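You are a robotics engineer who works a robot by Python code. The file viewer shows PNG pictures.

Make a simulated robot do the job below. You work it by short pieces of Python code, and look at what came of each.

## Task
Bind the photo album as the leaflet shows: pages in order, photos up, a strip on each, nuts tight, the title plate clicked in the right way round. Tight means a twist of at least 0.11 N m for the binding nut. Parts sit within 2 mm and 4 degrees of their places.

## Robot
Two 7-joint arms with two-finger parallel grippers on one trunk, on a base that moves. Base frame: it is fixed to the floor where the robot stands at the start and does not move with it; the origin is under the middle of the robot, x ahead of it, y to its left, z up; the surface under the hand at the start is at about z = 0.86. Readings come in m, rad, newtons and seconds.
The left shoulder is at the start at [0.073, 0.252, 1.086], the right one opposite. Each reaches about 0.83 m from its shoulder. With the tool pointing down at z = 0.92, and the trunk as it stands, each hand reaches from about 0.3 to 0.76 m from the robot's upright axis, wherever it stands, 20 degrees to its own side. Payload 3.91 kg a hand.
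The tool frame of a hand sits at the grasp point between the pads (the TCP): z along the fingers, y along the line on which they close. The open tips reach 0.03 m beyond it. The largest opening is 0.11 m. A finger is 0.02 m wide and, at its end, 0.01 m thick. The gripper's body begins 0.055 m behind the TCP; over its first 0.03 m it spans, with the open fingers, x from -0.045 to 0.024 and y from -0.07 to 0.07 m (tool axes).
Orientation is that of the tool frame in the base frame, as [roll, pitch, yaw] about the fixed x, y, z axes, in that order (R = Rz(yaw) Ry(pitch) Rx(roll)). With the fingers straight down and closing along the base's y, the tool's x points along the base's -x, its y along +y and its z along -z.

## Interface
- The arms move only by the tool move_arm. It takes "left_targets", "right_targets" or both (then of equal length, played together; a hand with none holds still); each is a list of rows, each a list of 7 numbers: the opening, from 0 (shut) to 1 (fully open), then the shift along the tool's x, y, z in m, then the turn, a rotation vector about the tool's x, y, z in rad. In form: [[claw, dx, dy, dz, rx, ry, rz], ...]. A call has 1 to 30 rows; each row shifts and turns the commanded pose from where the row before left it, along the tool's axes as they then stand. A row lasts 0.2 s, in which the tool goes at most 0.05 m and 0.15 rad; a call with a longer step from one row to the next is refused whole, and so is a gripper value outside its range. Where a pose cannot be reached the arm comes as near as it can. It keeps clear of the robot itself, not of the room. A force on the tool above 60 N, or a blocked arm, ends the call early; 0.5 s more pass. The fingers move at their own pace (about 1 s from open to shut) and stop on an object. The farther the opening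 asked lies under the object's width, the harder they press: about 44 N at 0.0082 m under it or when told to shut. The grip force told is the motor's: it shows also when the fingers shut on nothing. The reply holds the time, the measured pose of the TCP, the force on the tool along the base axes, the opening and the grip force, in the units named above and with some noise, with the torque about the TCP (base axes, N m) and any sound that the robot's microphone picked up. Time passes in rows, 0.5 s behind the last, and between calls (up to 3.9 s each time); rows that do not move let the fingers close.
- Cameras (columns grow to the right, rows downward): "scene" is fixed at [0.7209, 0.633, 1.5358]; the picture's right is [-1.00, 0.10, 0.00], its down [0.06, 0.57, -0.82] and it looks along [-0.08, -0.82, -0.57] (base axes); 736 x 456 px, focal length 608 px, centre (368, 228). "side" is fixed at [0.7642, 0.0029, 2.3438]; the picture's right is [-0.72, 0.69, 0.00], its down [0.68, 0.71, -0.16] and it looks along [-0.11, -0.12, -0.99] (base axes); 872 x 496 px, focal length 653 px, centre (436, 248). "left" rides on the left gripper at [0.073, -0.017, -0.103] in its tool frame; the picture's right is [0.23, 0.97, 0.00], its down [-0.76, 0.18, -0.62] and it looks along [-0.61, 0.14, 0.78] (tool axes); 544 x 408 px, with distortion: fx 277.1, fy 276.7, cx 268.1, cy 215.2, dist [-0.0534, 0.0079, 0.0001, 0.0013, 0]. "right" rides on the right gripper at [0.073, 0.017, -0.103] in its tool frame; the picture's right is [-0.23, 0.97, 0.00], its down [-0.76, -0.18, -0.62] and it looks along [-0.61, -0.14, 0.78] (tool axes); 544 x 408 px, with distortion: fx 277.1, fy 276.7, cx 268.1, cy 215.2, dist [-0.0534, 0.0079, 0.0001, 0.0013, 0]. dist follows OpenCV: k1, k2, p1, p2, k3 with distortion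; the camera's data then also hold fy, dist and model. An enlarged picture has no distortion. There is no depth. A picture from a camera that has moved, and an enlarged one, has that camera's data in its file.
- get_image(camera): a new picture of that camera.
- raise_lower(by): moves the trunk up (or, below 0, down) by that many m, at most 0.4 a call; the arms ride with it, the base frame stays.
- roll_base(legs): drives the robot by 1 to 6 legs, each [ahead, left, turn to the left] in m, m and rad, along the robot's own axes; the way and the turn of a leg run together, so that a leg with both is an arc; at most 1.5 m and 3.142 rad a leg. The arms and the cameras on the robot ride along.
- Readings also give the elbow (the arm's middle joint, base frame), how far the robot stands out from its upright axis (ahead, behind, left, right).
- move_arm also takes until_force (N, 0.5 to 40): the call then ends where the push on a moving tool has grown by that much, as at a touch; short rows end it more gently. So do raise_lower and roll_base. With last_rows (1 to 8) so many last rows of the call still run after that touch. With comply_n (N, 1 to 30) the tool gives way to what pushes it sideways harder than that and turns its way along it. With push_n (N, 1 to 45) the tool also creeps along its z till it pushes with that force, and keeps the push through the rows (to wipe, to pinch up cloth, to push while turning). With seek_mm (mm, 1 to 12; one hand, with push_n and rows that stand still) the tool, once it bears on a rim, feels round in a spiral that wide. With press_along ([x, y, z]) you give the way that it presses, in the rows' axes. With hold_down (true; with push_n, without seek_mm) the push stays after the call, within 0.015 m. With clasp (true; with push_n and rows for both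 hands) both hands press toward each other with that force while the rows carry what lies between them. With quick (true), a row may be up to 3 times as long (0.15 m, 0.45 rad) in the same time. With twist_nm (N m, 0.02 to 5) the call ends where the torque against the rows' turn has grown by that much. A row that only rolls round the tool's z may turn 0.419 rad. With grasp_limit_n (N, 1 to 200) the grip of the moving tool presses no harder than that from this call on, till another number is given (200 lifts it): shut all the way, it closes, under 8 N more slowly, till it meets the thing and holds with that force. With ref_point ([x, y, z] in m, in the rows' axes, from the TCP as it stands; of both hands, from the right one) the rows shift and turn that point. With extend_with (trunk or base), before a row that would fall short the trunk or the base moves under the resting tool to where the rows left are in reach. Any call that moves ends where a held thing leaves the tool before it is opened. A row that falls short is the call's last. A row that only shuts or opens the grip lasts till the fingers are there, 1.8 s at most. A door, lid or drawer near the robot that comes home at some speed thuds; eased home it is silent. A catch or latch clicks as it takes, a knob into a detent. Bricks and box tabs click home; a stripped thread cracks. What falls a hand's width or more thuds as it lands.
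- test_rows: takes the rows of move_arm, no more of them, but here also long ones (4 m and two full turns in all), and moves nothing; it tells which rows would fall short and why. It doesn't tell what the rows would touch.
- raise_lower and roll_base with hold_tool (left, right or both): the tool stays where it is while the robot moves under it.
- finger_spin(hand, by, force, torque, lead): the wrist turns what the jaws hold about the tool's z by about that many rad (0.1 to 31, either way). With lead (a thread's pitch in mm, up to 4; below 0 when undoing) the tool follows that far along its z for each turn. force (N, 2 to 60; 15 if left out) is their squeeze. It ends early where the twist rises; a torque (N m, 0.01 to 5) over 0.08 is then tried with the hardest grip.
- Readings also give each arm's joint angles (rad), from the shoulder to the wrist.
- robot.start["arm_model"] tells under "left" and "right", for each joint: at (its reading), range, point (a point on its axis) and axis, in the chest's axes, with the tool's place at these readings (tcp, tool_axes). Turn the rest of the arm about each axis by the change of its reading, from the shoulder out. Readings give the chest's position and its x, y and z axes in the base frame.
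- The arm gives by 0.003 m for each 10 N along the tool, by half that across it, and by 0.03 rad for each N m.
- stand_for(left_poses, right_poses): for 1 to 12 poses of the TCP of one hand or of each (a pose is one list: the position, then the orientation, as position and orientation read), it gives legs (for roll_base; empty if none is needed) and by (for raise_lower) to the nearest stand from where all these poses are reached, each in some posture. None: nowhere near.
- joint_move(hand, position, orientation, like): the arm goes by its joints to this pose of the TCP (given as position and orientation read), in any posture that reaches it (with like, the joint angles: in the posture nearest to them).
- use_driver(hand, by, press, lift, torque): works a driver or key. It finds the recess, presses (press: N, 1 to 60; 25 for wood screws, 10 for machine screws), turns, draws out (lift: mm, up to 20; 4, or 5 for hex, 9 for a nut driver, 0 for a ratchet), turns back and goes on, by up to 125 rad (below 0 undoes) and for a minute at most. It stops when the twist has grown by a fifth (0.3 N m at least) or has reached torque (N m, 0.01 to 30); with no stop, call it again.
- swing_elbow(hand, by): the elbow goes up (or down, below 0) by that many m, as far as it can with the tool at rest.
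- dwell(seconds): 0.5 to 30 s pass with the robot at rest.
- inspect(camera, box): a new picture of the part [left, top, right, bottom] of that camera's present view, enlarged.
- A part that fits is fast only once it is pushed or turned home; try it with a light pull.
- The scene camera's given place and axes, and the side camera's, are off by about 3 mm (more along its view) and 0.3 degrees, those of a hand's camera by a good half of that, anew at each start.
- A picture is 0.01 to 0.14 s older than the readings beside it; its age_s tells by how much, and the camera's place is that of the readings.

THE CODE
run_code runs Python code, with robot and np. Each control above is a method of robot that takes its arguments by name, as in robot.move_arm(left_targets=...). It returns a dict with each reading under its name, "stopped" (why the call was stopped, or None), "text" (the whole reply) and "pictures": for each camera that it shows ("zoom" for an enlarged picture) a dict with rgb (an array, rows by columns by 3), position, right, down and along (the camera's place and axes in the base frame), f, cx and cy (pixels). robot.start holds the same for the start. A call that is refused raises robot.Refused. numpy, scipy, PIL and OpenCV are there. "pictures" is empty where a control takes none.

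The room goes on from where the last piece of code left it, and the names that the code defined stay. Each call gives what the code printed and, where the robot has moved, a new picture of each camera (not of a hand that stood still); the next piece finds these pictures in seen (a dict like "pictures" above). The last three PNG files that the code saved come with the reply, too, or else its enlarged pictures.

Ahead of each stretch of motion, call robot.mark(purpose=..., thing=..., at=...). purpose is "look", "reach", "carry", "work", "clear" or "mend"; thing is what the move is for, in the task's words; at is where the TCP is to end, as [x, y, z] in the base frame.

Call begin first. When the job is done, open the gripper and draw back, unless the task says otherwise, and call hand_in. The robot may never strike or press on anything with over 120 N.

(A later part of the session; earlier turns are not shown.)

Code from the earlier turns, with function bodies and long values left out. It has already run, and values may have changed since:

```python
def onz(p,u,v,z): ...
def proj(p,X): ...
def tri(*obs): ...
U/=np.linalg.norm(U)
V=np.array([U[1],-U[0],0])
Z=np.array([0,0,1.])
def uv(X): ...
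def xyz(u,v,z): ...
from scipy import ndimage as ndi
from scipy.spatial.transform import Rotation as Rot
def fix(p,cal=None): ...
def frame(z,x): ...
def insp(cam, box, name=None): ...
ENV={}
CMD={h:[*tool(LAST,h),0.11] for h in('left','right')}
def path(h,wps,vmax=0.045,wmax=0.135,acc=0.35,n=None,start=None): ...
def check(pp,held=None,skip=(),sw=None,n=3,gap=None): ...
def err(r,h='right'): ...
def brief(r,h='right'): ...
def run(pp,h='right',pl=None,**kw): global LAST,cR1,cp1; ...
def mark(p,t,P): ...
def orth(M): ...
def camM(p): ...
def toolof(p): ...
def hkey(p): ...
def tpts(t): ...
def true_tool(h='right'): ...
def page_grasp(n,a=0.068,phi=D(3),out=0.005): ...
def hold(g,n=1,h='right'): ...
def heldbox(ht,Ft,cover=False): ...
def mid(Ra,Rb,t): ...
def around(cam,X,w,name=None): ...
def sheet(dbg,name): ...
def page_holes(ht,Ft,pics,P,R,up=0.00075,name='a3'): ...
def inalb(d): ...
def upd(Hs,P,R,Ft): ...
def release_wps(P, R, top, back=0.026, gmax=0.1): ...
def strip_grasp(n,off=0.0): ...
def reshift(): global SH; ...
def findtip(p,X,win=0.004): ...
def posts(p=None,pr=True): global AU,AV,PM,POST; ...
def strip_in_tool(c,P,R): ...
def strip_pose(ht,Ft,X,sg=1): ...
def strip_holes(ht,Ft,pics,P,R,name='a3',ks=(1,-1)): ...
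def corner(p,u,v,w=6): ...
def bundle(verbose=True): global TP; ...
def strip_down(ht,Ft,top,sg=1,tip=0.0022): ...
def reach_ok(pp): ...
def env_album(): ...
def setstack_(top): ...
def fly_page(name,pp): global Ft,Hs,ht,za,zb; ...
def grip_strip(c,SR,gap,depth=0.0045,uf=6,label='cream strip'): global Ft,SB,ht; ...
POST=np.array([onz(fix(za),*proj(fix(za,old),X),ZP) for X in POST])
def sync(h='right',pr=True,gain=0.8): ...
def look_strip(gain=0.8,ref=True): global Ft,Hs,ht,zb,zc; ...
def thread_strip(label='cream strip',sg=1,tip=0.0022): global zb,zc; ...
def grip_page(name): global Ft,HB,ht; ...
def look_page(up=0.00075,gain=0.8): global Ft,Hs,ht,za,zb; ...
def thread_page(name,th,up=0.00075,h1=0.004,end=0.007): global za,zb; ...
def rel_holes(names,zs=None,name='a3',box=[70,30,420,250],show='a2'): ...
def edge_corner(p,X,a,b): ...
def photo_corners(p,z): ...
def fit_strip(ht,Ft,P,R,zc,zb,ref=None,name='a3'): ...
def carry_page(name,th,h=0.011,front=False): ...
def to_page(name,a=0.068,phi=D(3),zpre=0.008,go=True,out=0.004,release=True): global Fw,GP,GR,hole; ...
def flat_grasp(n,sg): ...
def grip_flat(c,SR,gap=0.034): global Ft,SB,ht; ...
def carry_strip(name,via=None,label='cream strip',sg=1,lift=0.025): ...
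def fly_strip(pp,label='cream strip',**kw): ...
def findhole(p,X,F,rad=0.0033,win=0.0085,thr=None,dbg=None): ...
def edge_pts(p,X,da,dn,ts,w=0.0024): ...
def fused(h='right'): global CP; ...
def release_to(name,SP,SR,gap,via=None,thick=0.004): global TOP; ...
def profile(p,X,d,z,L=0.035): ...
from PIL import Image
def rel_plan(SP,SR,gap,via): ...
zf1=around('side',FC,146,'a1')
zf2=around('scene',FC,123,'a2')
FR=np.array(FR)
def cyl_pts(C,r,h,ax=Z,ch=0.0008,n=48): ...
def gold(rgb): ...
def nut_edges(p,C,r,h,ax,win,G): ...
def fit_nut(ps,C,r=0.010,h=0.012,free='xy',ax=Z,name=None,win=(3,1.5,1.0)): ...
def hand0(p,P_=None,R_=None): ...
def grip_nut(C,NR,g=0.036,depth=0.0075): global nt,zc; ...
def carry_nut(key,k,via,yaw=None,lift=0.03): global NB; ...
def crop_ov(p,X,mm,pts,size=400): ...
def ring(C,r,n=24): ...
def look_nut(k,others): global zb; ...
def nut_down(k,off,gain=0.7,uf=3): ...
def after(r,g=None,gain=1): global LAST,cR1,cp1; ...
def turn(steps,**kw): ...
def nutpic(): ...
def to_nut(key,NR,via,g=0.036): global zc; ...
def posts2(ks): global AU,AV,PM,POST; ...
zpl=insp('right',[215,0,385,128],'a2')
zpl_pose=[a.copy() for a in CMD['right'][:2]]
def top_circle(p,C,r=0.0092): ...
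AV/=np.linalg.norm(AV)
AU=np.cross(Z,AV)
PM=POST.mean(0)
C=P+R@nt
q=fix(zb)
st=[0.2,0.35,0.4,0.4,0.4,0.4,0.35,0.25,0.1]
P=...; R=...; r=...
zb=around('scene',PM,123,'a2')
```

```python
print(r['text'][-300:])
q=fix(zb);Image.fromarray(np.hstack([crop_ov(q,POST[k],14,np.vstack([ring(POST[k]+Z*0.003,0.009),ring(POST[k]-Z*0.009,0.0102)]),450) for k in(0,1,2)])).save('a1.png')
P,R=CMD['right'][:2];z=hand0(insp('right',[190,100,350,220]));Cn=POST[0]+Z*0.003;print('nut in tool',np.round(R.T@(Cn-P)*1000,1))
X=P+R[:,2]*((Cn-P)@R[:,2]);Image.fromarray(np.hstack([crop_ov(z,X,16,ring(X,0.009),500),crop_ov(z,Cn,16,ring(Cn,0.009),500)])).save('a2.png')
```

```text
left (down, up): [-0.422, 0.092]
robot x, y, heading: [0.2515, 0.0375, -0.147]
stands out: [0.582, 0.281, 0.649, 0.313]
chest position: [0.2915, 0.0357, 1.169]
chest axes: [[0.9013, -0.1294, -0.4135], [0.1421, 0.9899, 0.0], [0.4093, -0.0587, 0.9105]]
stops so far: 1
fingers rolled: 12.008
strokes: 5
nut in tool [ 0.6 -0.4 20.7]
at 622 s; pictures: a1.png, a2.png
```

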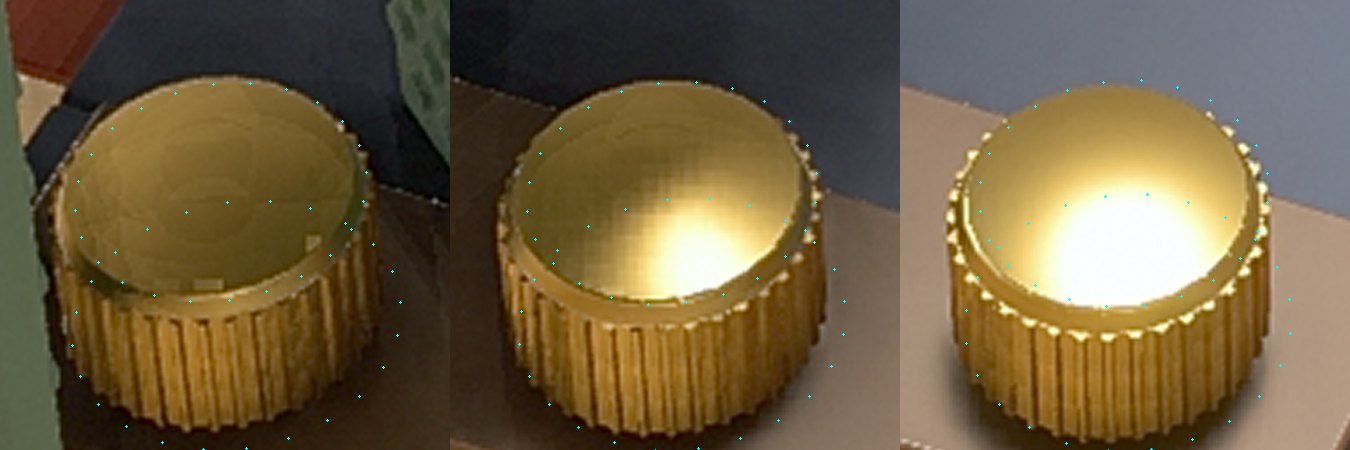

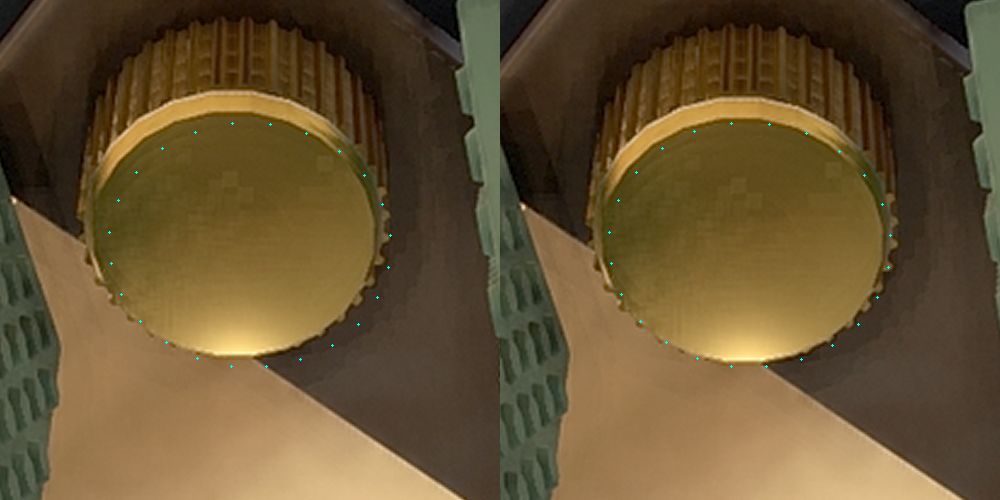

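```python
mark('work','binding nut',P)
r=robot.move_arm(right_targets=[[0.030/0.11,0.0005,-0.0007,0,0,0,0],[0,0,0,0,0,0,0]],grasp_limit_n=200);P,R=after(r,g=0.0);i0=nutpic()
r=turn([0.02]*28,twist_nm=0.15)
P2,R2=CMD['right'][:2];print('turned',Rot.from_matrix(R.T@R2).as_rotvec(),r['right_torque'])
Image.fromarray(np.hstack([i0,nutpic()])).save('a1.png')
zb=around('scene',PM,123,'a2')
```

```text
t 622.9 uvz [0.4904 0.6137 0.9343] err mm [ 0.1  0.4 -0.8] rot [ 0.0013  0.001  -0.0001] F [0.3, 0.3, 0.1] T [0.03, -0.02, -0.01] gap 0.0183 44.1 
   q [1.894, -0.115, -1.529, 1.084, -1.681, 1.557, 2.183] elbow [0.177 0.611 1.127] chest z 1.169 stopped None
   >> right joints allow a turn about the tool's z of: [0.873, -5.061]
   >> stops so far: 1
t 623.9 uvz [0.4904 0.6135 0.9343] err mm [-0.  -0.4 -0.5] rot [-0.0004 -0.0014 -0.0271] F [0.1, 0.4, 0.4] T [0.0, 0.03, -0.1] gap 0.0183 44.4 
   q [1.892, -0.117, -1.529, 1.084, -1.682, 1.559, 2.21] elbow [0.177 0.611 1.127] chest z 1.169 stopped stopped in row 3 (right hand): the torque grew by the amount asked; the commanded pose is now the measured one
   >> right joints allow a turn about the tool's z of: [0.698, -5.061]
   >> stops so far: 1
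   >> stopped in row 3 (right hand): the torque grew by the amount asked; the commanded pose is now the measured one
turned [0.0001 0.0015 0.0265] [0.0, 0.03, -0.1]
at 624 s; pictures: scene, right, side, a1.png, a2.png
```

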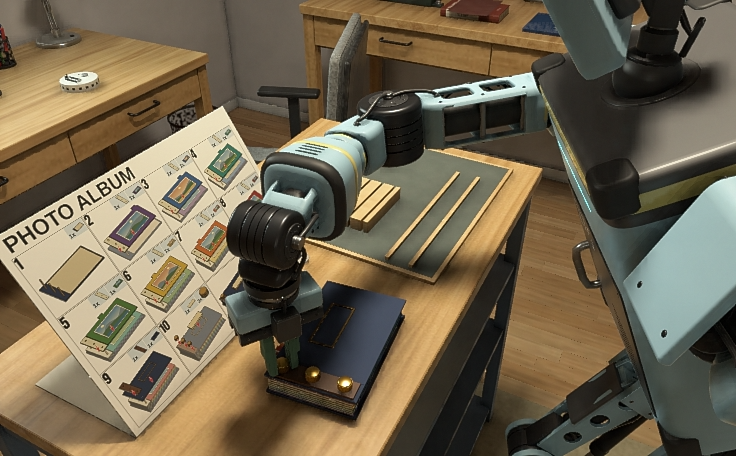

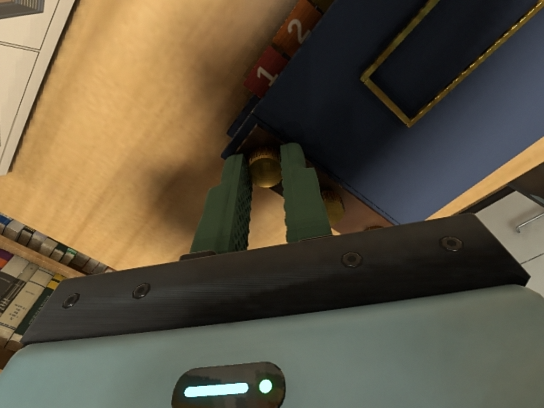

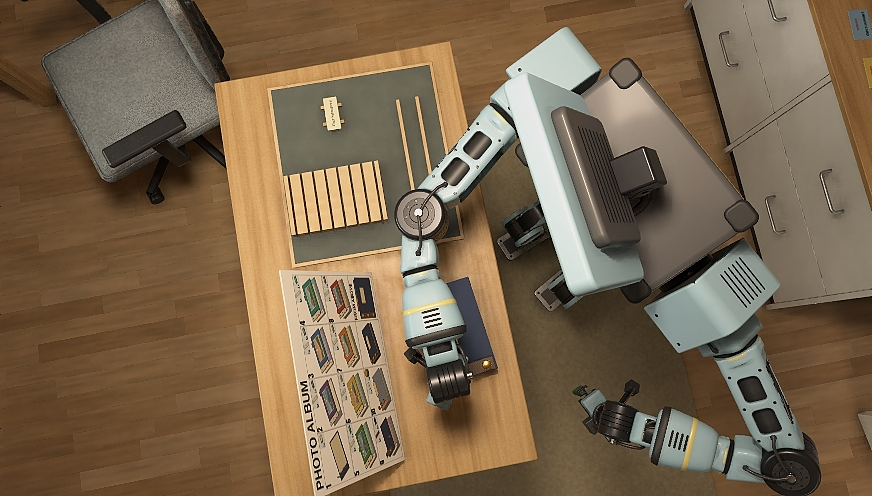

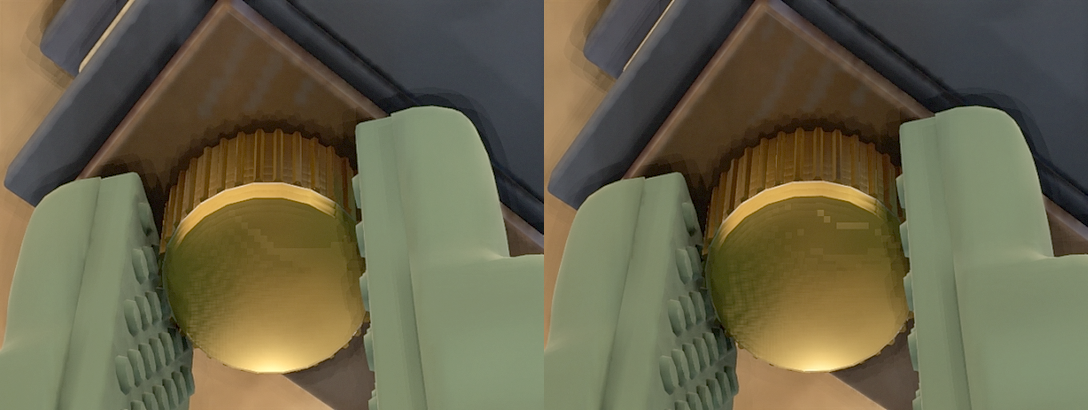

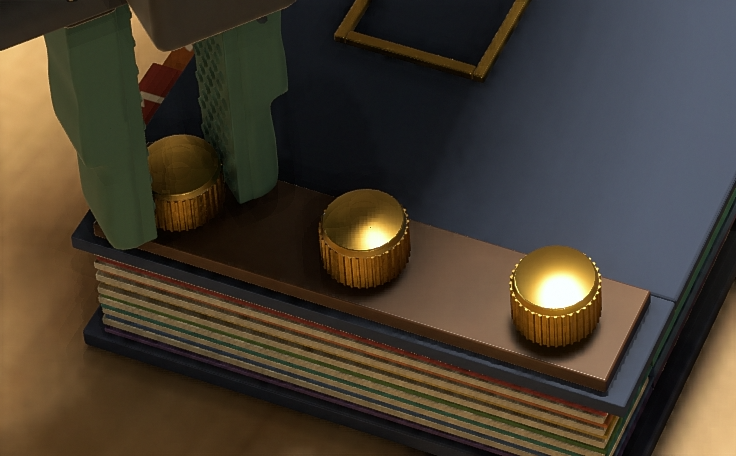

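```python
R0=CMD['right'][1]
r=turn([0.01,0.01]);print('turned',Rot.from_matrix(R0.T@CMD['right'][1]).as_rotvec(),r['right_torque'])
Image.fromarray(np.hstack([i0,nutpic()])).save('a1.png')
```

```text
t 624.5 uvz [0.4904 0.6135 0.9343] err mm [-0.  -0.4 -0.4] rot [ 0.0001  0.0004 -0.0066] F [0.5, 0.6, -0.2] T [-0.01, 0.02, 0.17] gap 0.0183 43.6 
   q [1.892, -0.117, -1.529, 1.084, -1.682, 1.559, 2.217] elbow [0.177 0.611 1.127] chest z 1.169 stopped None
   >> right joints allow a turn about the tool's z of: [0.698, -5.236]
   >> stops so far: 1
turned [0.0003 0.0005 0.0061] [-0.01, 0.02, 0.17]
at 625 s; pictures: scene, side, a1.png
```

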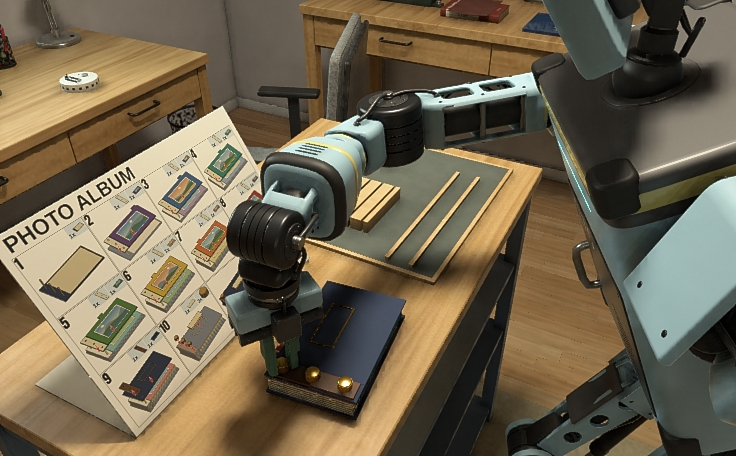

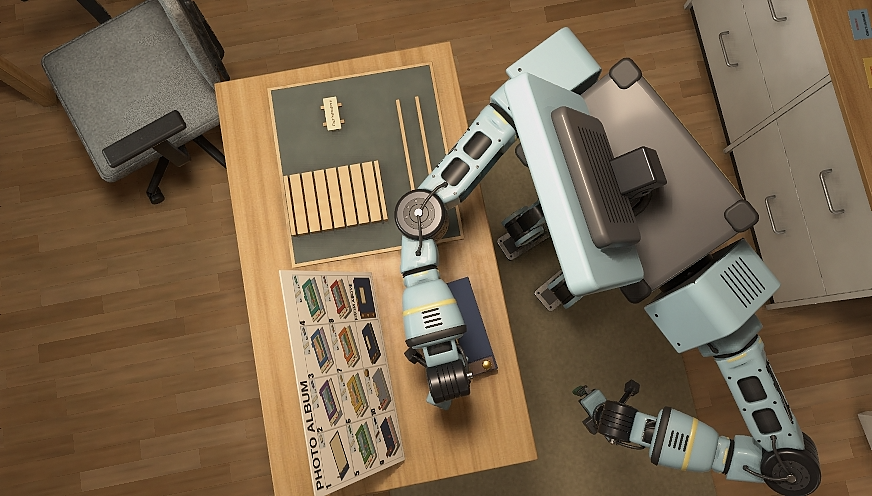

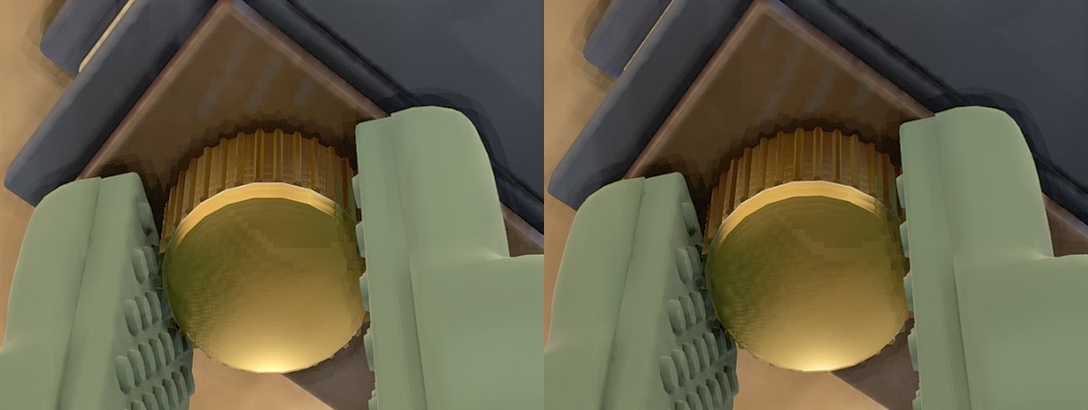

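```python
r=turn([0.008]);print('turned',Rot.from_matrix(R0.T@CMD['right'][1]).as_rotvec(),r['right_torque'])
```

```text
t 624.9 uvz [0.4905 0.6135 0.9343] err mm [-0.5 -0.4 -0.9] rot [ 0.0003 -0.0009 -0.0145] F [-0.6, -0.2, -0.7] T [0.02, -0.01, 0.17] gap 0.0183 44.2 
   q [1.892, -0.117, -1.529, 1.082, -1.682, 1.559, 2.229] elbow [0.177 0.611 1.127] chest z 1.169 stopped None
   >> right joints allow a turn about the tool's z of: [0.698, -5.236]
   >> stops so far: 1
turned [-0.0006  0.0003  0.0192] [0.02, -0.01, 0.17]
at 625 s; pictures: scene, side
```

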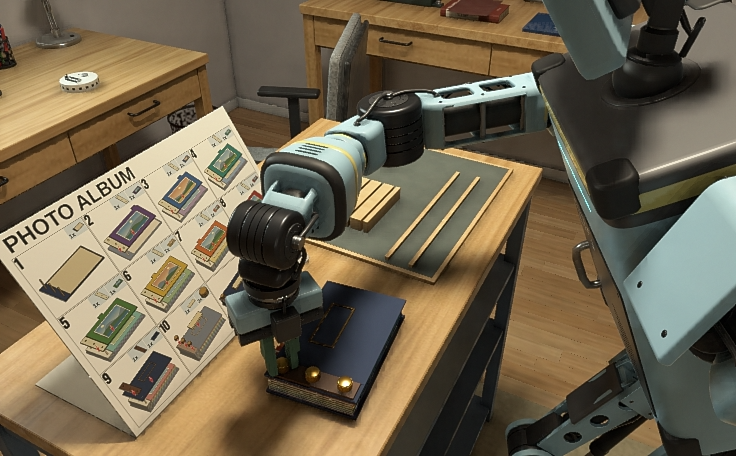

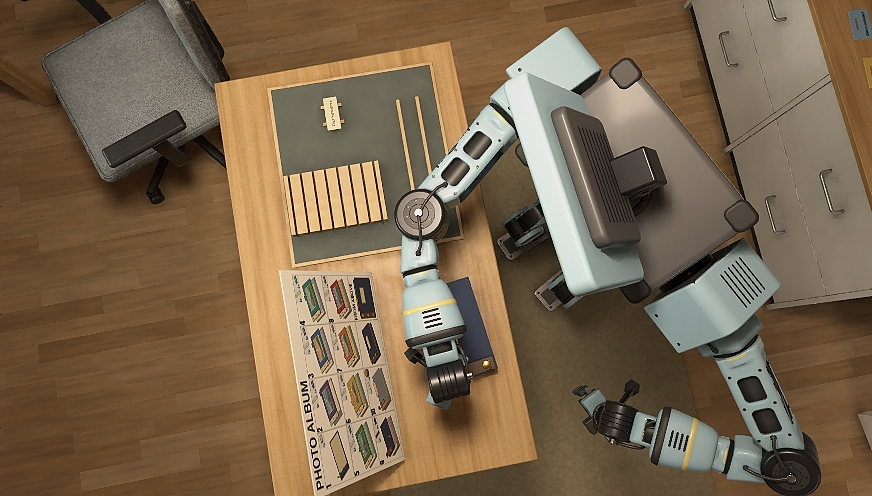

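```python
i1=nutpic()
def prof(i):return i[145:175,215:335].astype(float).mean((0,2))
a,b=prof(i0),prof(i1);a-=ndi.gaussian_filter1d(a,8);b-=ndi.gaussian_filter1d(b,8)
sh=np.arange(-8,8.1,0.25);cc=[np.corrcoef(a[10:-10],ndi.shift(b,-s,order=1)[10:-10])[0,1] for s in sh];print('knurl shift px',sh[np.argmax(cc)],max(cc))
Image.fromarray(np.vstack([i0[100:220,150:390],i1[100:220,150:390]])).resize((960,960),Image.BICUBIC).save('a1.png')
```

```text
knurl shift px -5.25 0.6679579362310448
at 625 s; pictures: a1.png
```

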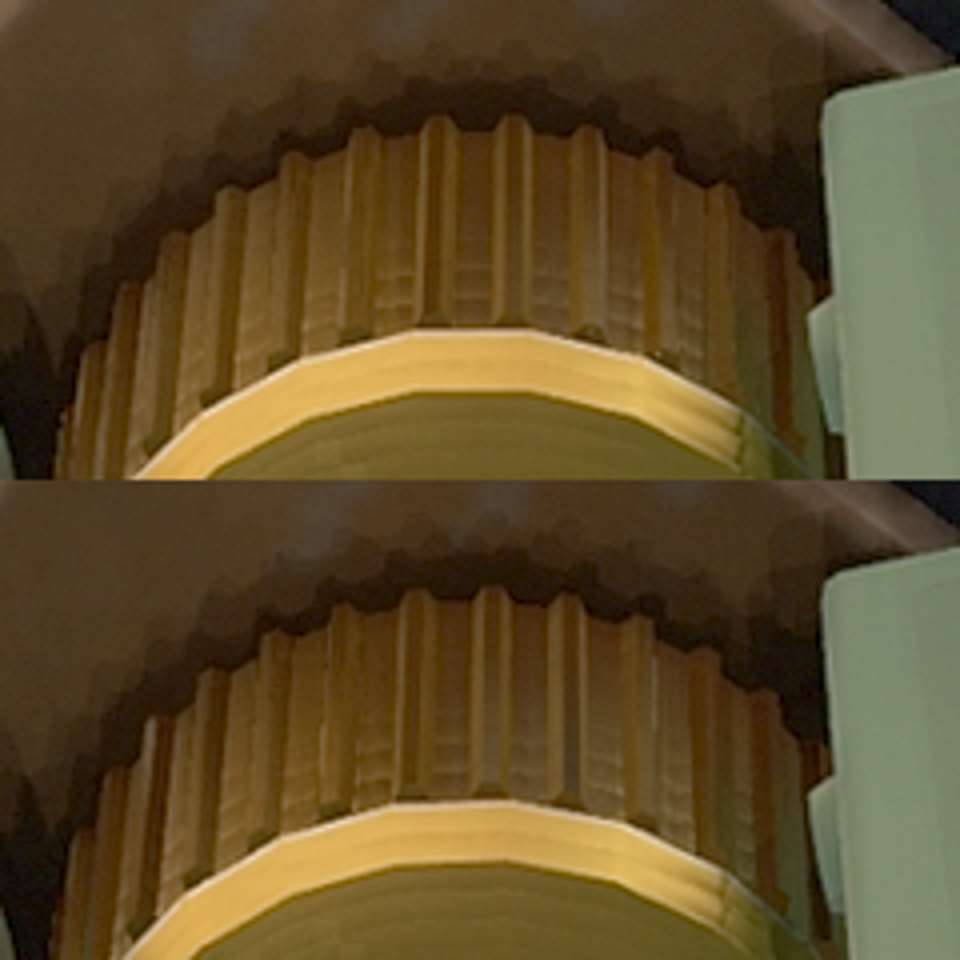

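```python
P,R=CMD['right'][:2];g=0.034
POST=POST+AV*0.0006;PM=POST.mean(0)
c=POST[0].copy();c[2]=0.9083;ENV['nutf']=(c,np.stack([AU,AV,Z],1),np.array([.01,.01,.006]))
R2=frame(-Z,AV);T=POST[1].copy();T[2]=0.9365
pp=hold(g,1)+path('right',[(P+Z*0.016,mid(R,R2,0.4),g),(0.5*(P+T)+Z*0.02,mid(R,R2,0.85),g),(T+Z*0.014,R2,g),(T,R2,g)],vmax=0.016,wmax=0.145,start=(P,R,g))
check(pp[1:],skip=('posts',),sw=105,n=6)
if reach_ok(pp):
    mark('reach','binding nut',T);r=run(pp);P,R=sync(gain=1)
    z=hand0(insp('right',[190,100,350,220]));Cn=POST[1]+Z*0.003;print('nut in tool',np.round(R.T@(Cn-P)*1000,1))
    X=P+R[:,2]*((Cn-P)@R[:,2]);Image.fromarray(np.hstack([crop_ov(z,X,16,ring(X,0.009),500),crop_ov(z,Cn,16,ring(Cn,0.009),500)])).save('a2.png')
```

```text
9 rows [(3.0, ('f1', 'nutf'), 0), (3.0, ('f2', 'nutf'), 0), (4.2, ('f1', 'album'), 8), (4.7, ('f2', 'album'), 8), (7.0, ('f1', 'nutm'), 7), (7.0, ('f2', 'nutm'), 7)]
  reach 0.556 0.58 every row is in reach
t 627.4 uvz [0.4838 0.5678 0.9357] err mm [-0.3 -1.  -0.8] rot [ 0.0055  0.0029 -0.0049] F [0.3, 0.4, 0.4] T [0.01, -0.01, 0.01] gap 0.0344 0.0 
   q [1.901, -0.112, -1.55, 1.239, -1.669, 1.566, 1.665] elbow [0.179 0.613 1.129] chest z 1.169 stopped None
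   >> right joints allow a turn about the tool's z of: [1.571, -4.538]
   >> stops so far: 1
   est-cmd mm [ 0.5 -0.2  0.3] [ 0.0055  0.0016 -0.0035]
nut in tool [ 0.3  0.6 22.4]
at 627 s; pictures: scene, right, side, a2.png
```

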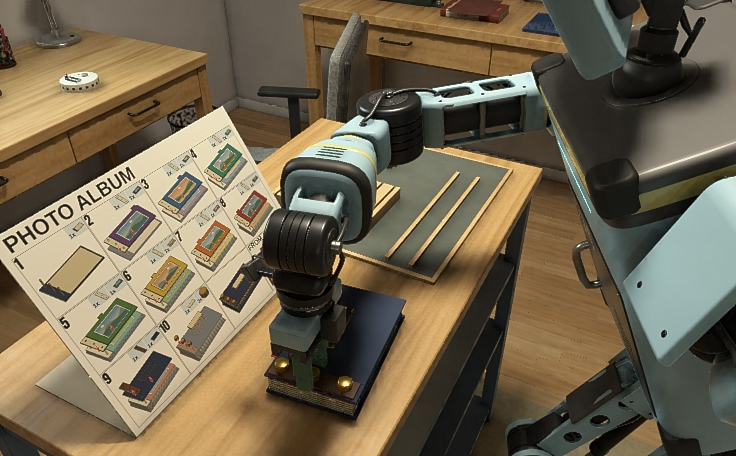

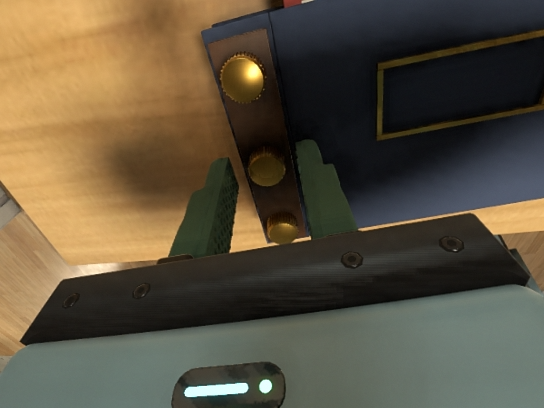

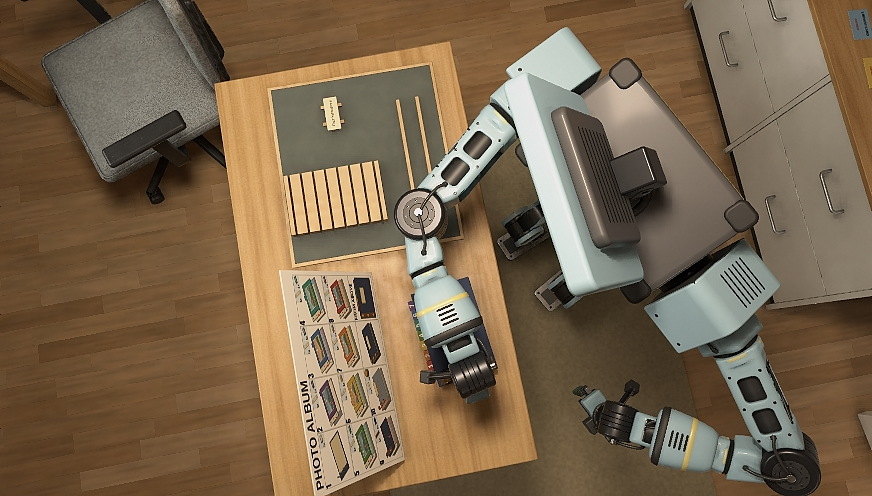

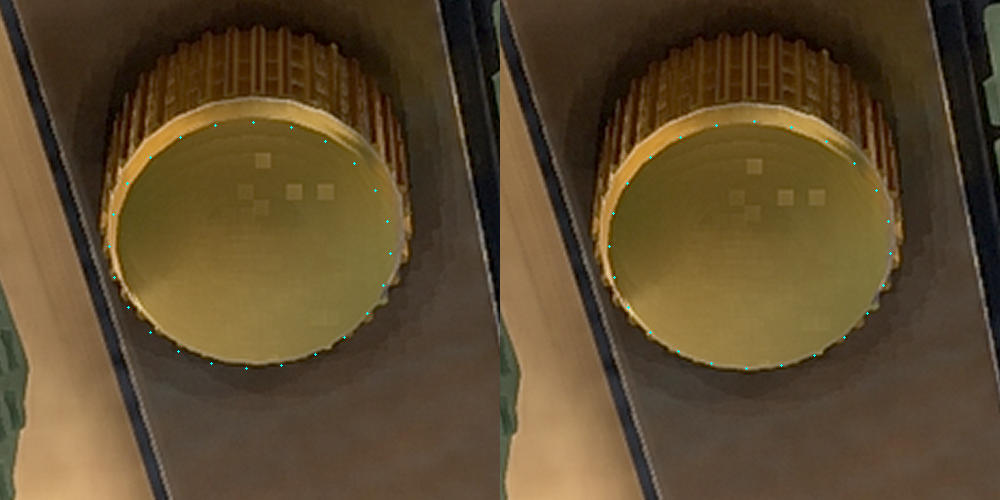

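```python
mark('work','binding nut',P)
r=robot.move_arm(right_targets=[[0,0,0,0,0,0,0]]);P,R=after(r,g=0.0);i0=nutpic()
r=turn([0.02,0.02,0.01]);print('turned',Rot.from_matrix(R.T@CMD['right'][1]).as_rotvec(),r['right_torque'])
i1=nutpic();Image.fromarray(np.vstack([i0[100:220,150:390],i1[100:220,150:390]])).resize((960,960),Image.BICUBIC).save('a1.png')
```

```text
t 628.0 uvz [0.4836 0.5677 0.9357] err mm [-1.  -0.9 -1.1] rot [-0.      0.0012 -0.0014] F [-1.5, 0.7, -0.1] T [0.0, 0.0, 0.02] gap 0.0186 44.2 
   q [1.899, -0.112, -1.55, 1.239, -1.669, 1.566, 1.665] elbow [0.179 0.613 1.129] chest z 1.169 stopped None
   >> right joints allow a turn about the tool's z of: [1.571, -4.538]
   >> stops so far: 1
t 628.8 uvz [0.4837 0.5676 0.9357] err mm [-0.8 -0.8 -1.1] rot [-0.0013 -0.0007 -0.0423] F [0.1, -0.1, -0.3] T [0.01, 0.01, 0.2] gap 0.0185 43.9 
   q [1.899, -0.112, -1.55, 1.241, -1.67, 1.567, 1.707] elbow [0.179 0.613 1.129] chest z 1.169 stopped None
   >> right joints allow a turn about the tool's z of: [1.222, -4.712]
   >> stops so far: 1
turned [-0.0016  0.0002  0.0409] [0.01, 0.01, 0.2]
at 629 s; pictures: scene, right, side, a1.png
```

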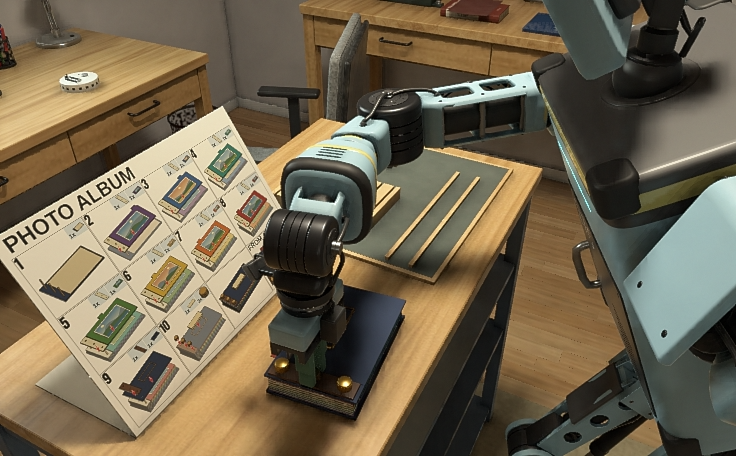

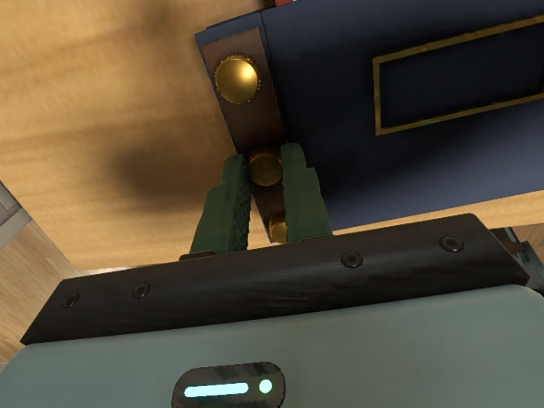

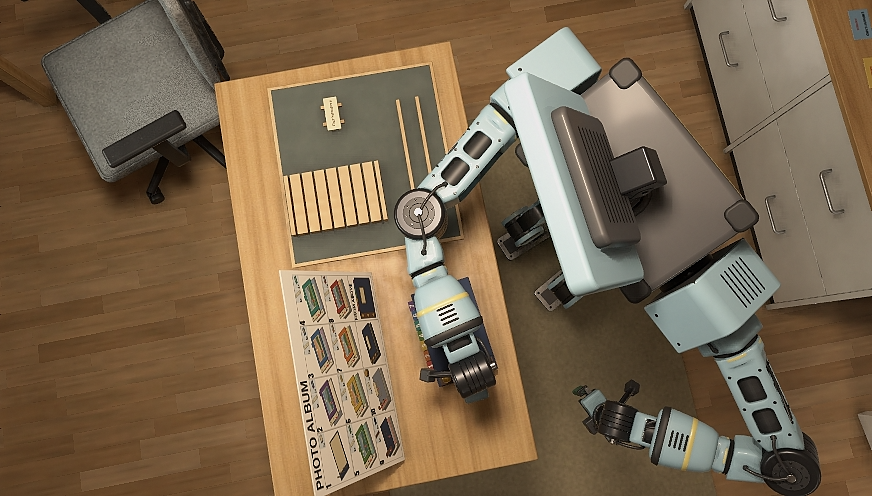

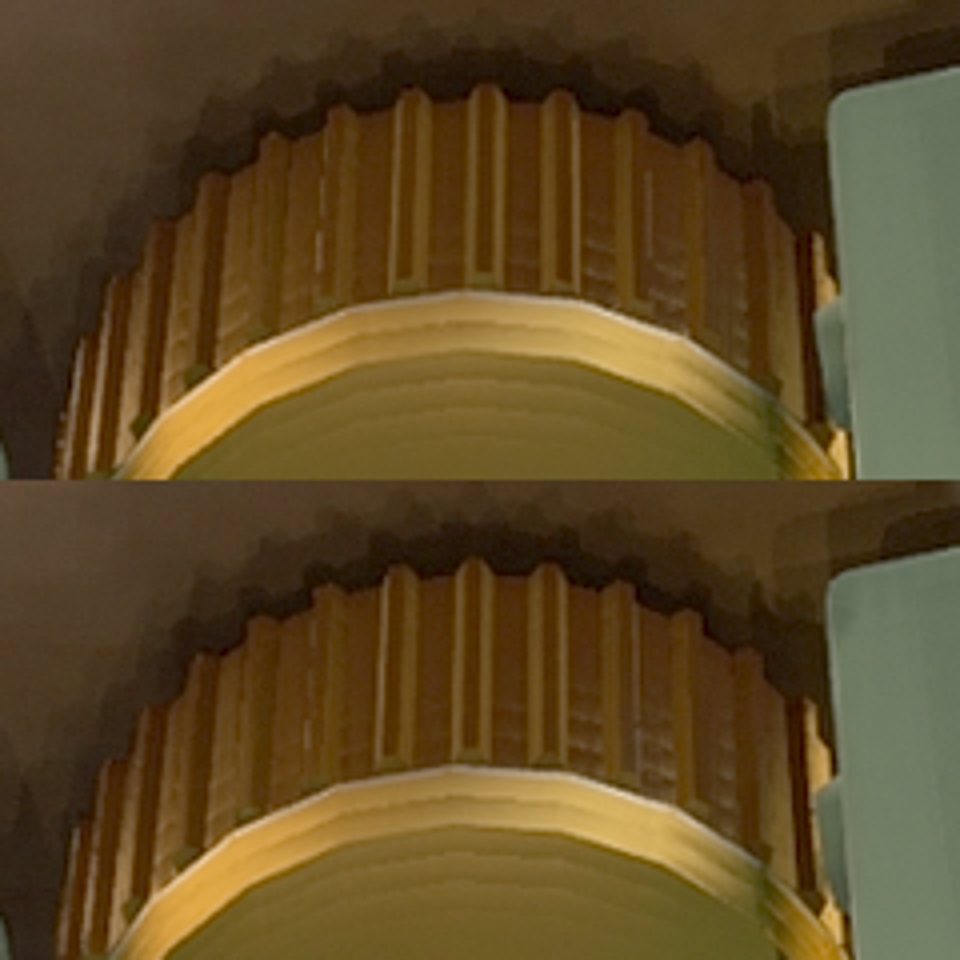

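```python
PC=xyz(-0.155,0.7735,0.8815)
zp1=around('side',PC,146);zp2=around('scene',PC,123)
def blow(p,X,mm,size=900):
    q=fix(p) if 'cam' in p and p['cam'] in('side','scene') else p
    c=proj(q,X);s=np.linalg.norm(proj(q,X+np.array(q['right'])*0.001)-c);R_=mm*s;k=size/(2*R_)
    im=Image.fromarray(p['rgb']).transform((size,size),Image.EXTENT,(c[0]-R_,c[1]-R_,c[0]+R_,c[1]+R_),Image.BICUBIC)
    return im,(lambda x,y:(c[0]-R_+x/k,c[1]-R_+y/k))
im1,m1=blow(zp1,PC,50);im2,m2=blow(zp2,PC,50);im1.save('a1.png');im2.save('a2.png')
zl=insp('scene',[195,215,318,300],'a3')
```

```text
at 629 s; pictures: a1.png, a2.png, a3.png
```

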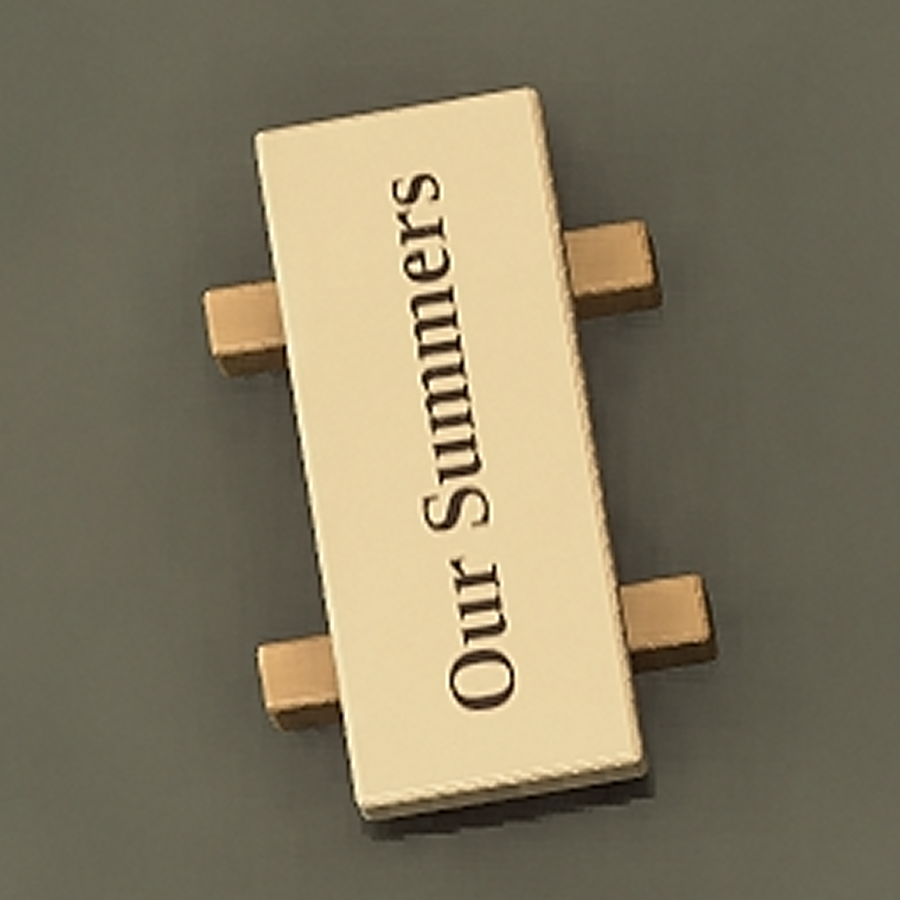

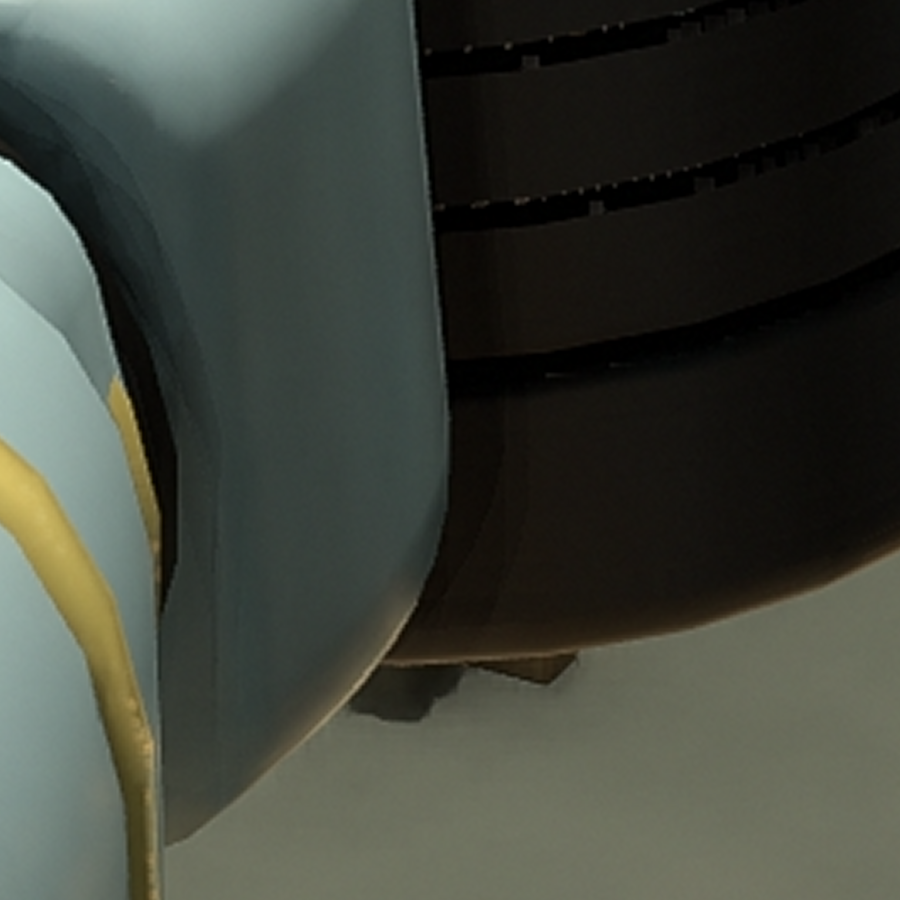

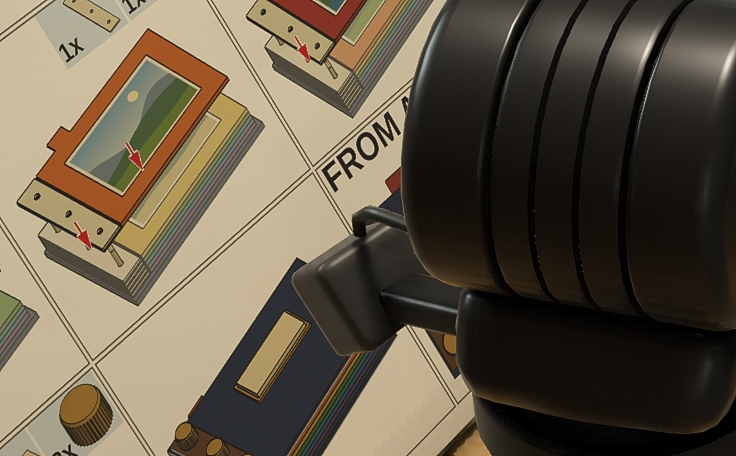

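```python
h=hand0(zpl,*zpl_pose)
for a,b in zip([(254,132),(534,84)],[(394,323),(204,367)]):
    X,e=tri((fix(zp1),*m1(*a)),(h,*b));print(uv(X),np.round(e,4))
PL=np.array([onz(fix(zp1),*m1(*a),0.8815) for a in [(254,132),(534,84),(641,757),(357,800)]]);print(np.round([uv(p) for p in PL],4),np.round(np.linalg.norm(PL-np.roll(PL,-1,0),axis=1),4))
for a in [(203,289),(646,219),(702,574),(256,646)]:print('rail',uv(onz(fix(zp1),*m1(*a),0.877)))
im1,mf=blow(zf1,FR.mean(0),50,1000);im1.save('a1.png')
im2,mf2=blow(zf2,FR[2:].mean(0),25,1000);im2.save('a2.png')
zq=insp('right',[360,20,544,158]);Image.fromarray(np.clip(255*(zq['rgb']/255.)**0.6,0,255).astype(np.uint8)).resize((1088,816),Image.BICUBIC).save('a3.png')
```

```text
[-0.194   0.7891  0.8847] [0.0002 0.0002]
[-0.1924  0.7575  0.8887] [0.0003 0.0003]
[[-0.1955  0.7896  0.8815]
 [-0.1958  0.758   0.8815]
 [-0.1162  0.7579  0.8815]
 [-0.1166  0.7896  0.8815]] [0.0316 0.0796 0.0317 0.0789]
rail [-0.1801  0.7984  0.877 ]
rail [-0.1798  0.7484  0.877 ]
rail [-0.1377  0.7484  0.877 ]
rail [-0.1379  0.7985  0.877 ]
at 629 s; pictures: a1.png, a2.png, a3.png
```

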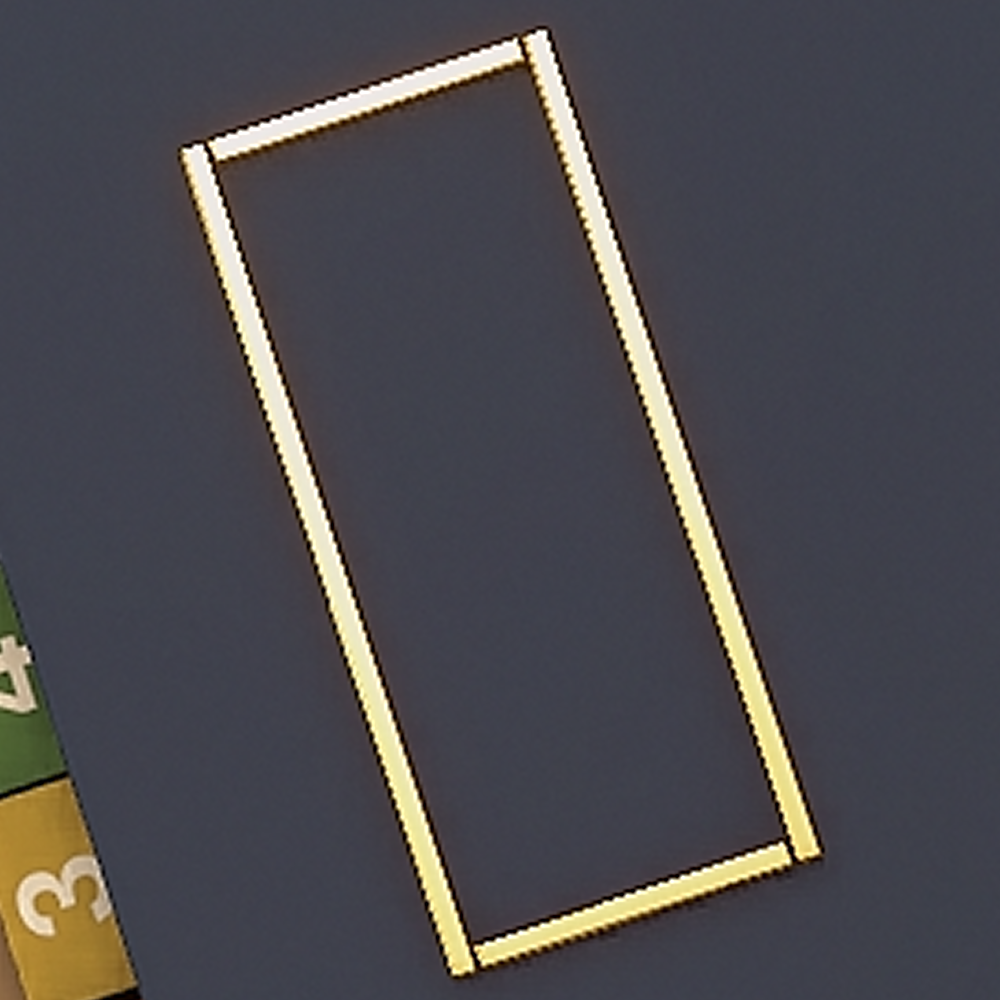

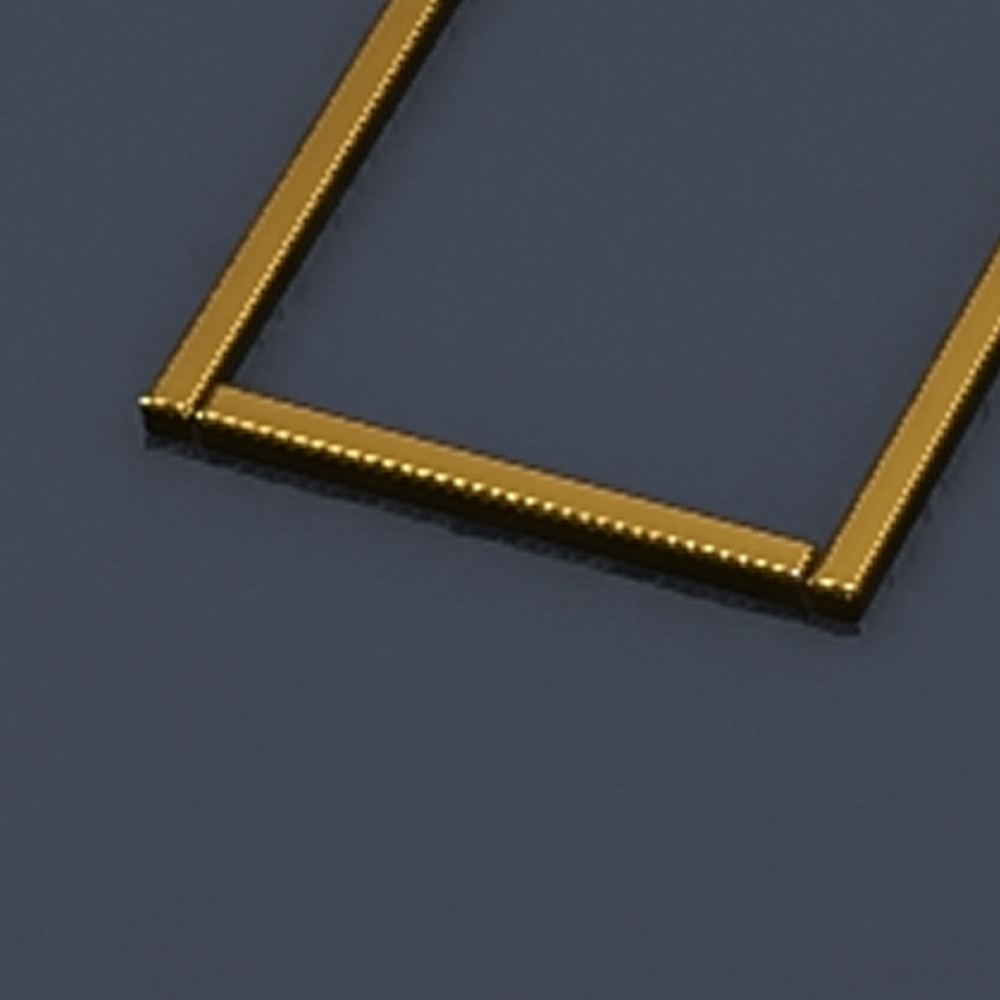

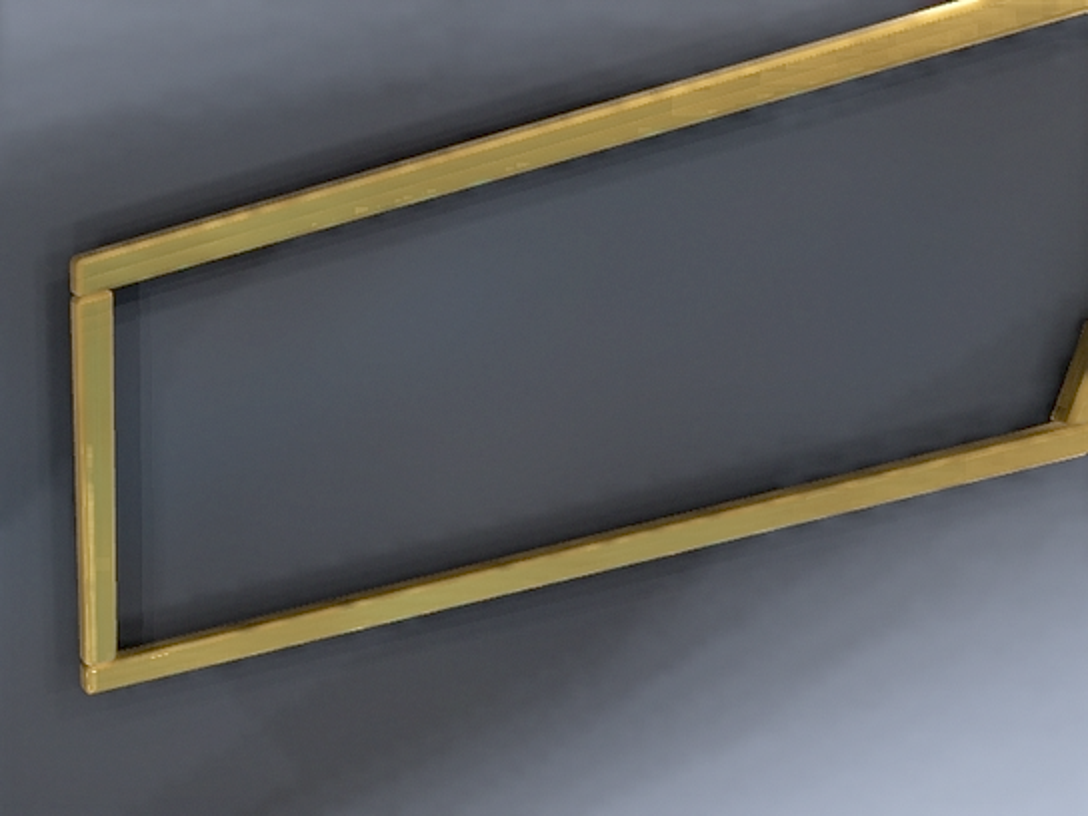

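```python
PL=np.array([onz(fix(zp1),*m1(*a),0.8825) for a in [(254,132),(534,84),(641,757),(357,800)]]);PC=PL.mean(0);print(uv(PC))
env_album();ENV.pop('nut3',None);P,R=CMD['right'][:2];g=0.046;GR=frame(-Z,U);GP=PC+Z*0.039
wps=[(P+Z*0.022,R,g),(P+Z*0.04-U*0.06+V*0.02,mid(R,GR,0.1),g),(xyz(0.12,0.68,0.985),mid(R,GR,0.55),g),(GP+Z*0.035+U*0.05-V*0.012,mid(R,GR,0.97),g),(GP+Z*0.012+U*0.002,GR,g),(GP,GR,g)]
pp=hold(0.036,1)+path('right',wps,vmax=0.047,wmax=0.145,start=(P,R,0.036));check(pp[1:],sw=105,n=8)
if reach_ok(pp):
    mark('reach','title plate',GP);r=run(pp);P,R=sync()
    zc=insp('right',[120,20,420,245],'a1');zp2=around('scene',PC,123);im2,m2=blow(zp2,PC,40);im2.save('a2.png')
    zl=insp('scene',[195,215,318,300],'a3')
```

```text
[-0.1556  0.7737  0.8825]
18 rows [(8.5, ('f1', 'plate'), 17), (8.5, ('f2', 'plate'), 17), (13.3, ('f2', 'nutm'), 0), (13.4, ('f1', 'nutm'), 0), (20.1, ('f1', 'album'), 0), (20.8, ('f2', 'album'), 0), (21.1, ('f2', 'posts'), 0), (21.2, ('f1', 'posts'), 0)]
  reach 0.362 0.556 every row is in reach
t 633.3 uvz [-0.1602  0.765   0.9202] err mm [-4.6 -8.6 -1.3] rot [-0.0026 -0.001  -0.0139] F [-0.4, -0.7, -0.1] T [-0.04, 0.02, 0.01] gap 0.0457 0.0 
   q [1.709, 1.625, -1.449, 1.822, -1.6, 1.405, -0.901] elbow [-0.319  0.503  1.161] chest z 1.1688 stopped None
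   >> right joints allow a turn about the tool's z of: [3.84, -2.094]
   >> stops so far: 1
   est-cmd mm [-3.5 -8.4 -1.2] [-0.004  -0.0009 -0.0124]
at 633 s; pictures: scene, right, side, a1.png, a2.png, a3.png
```

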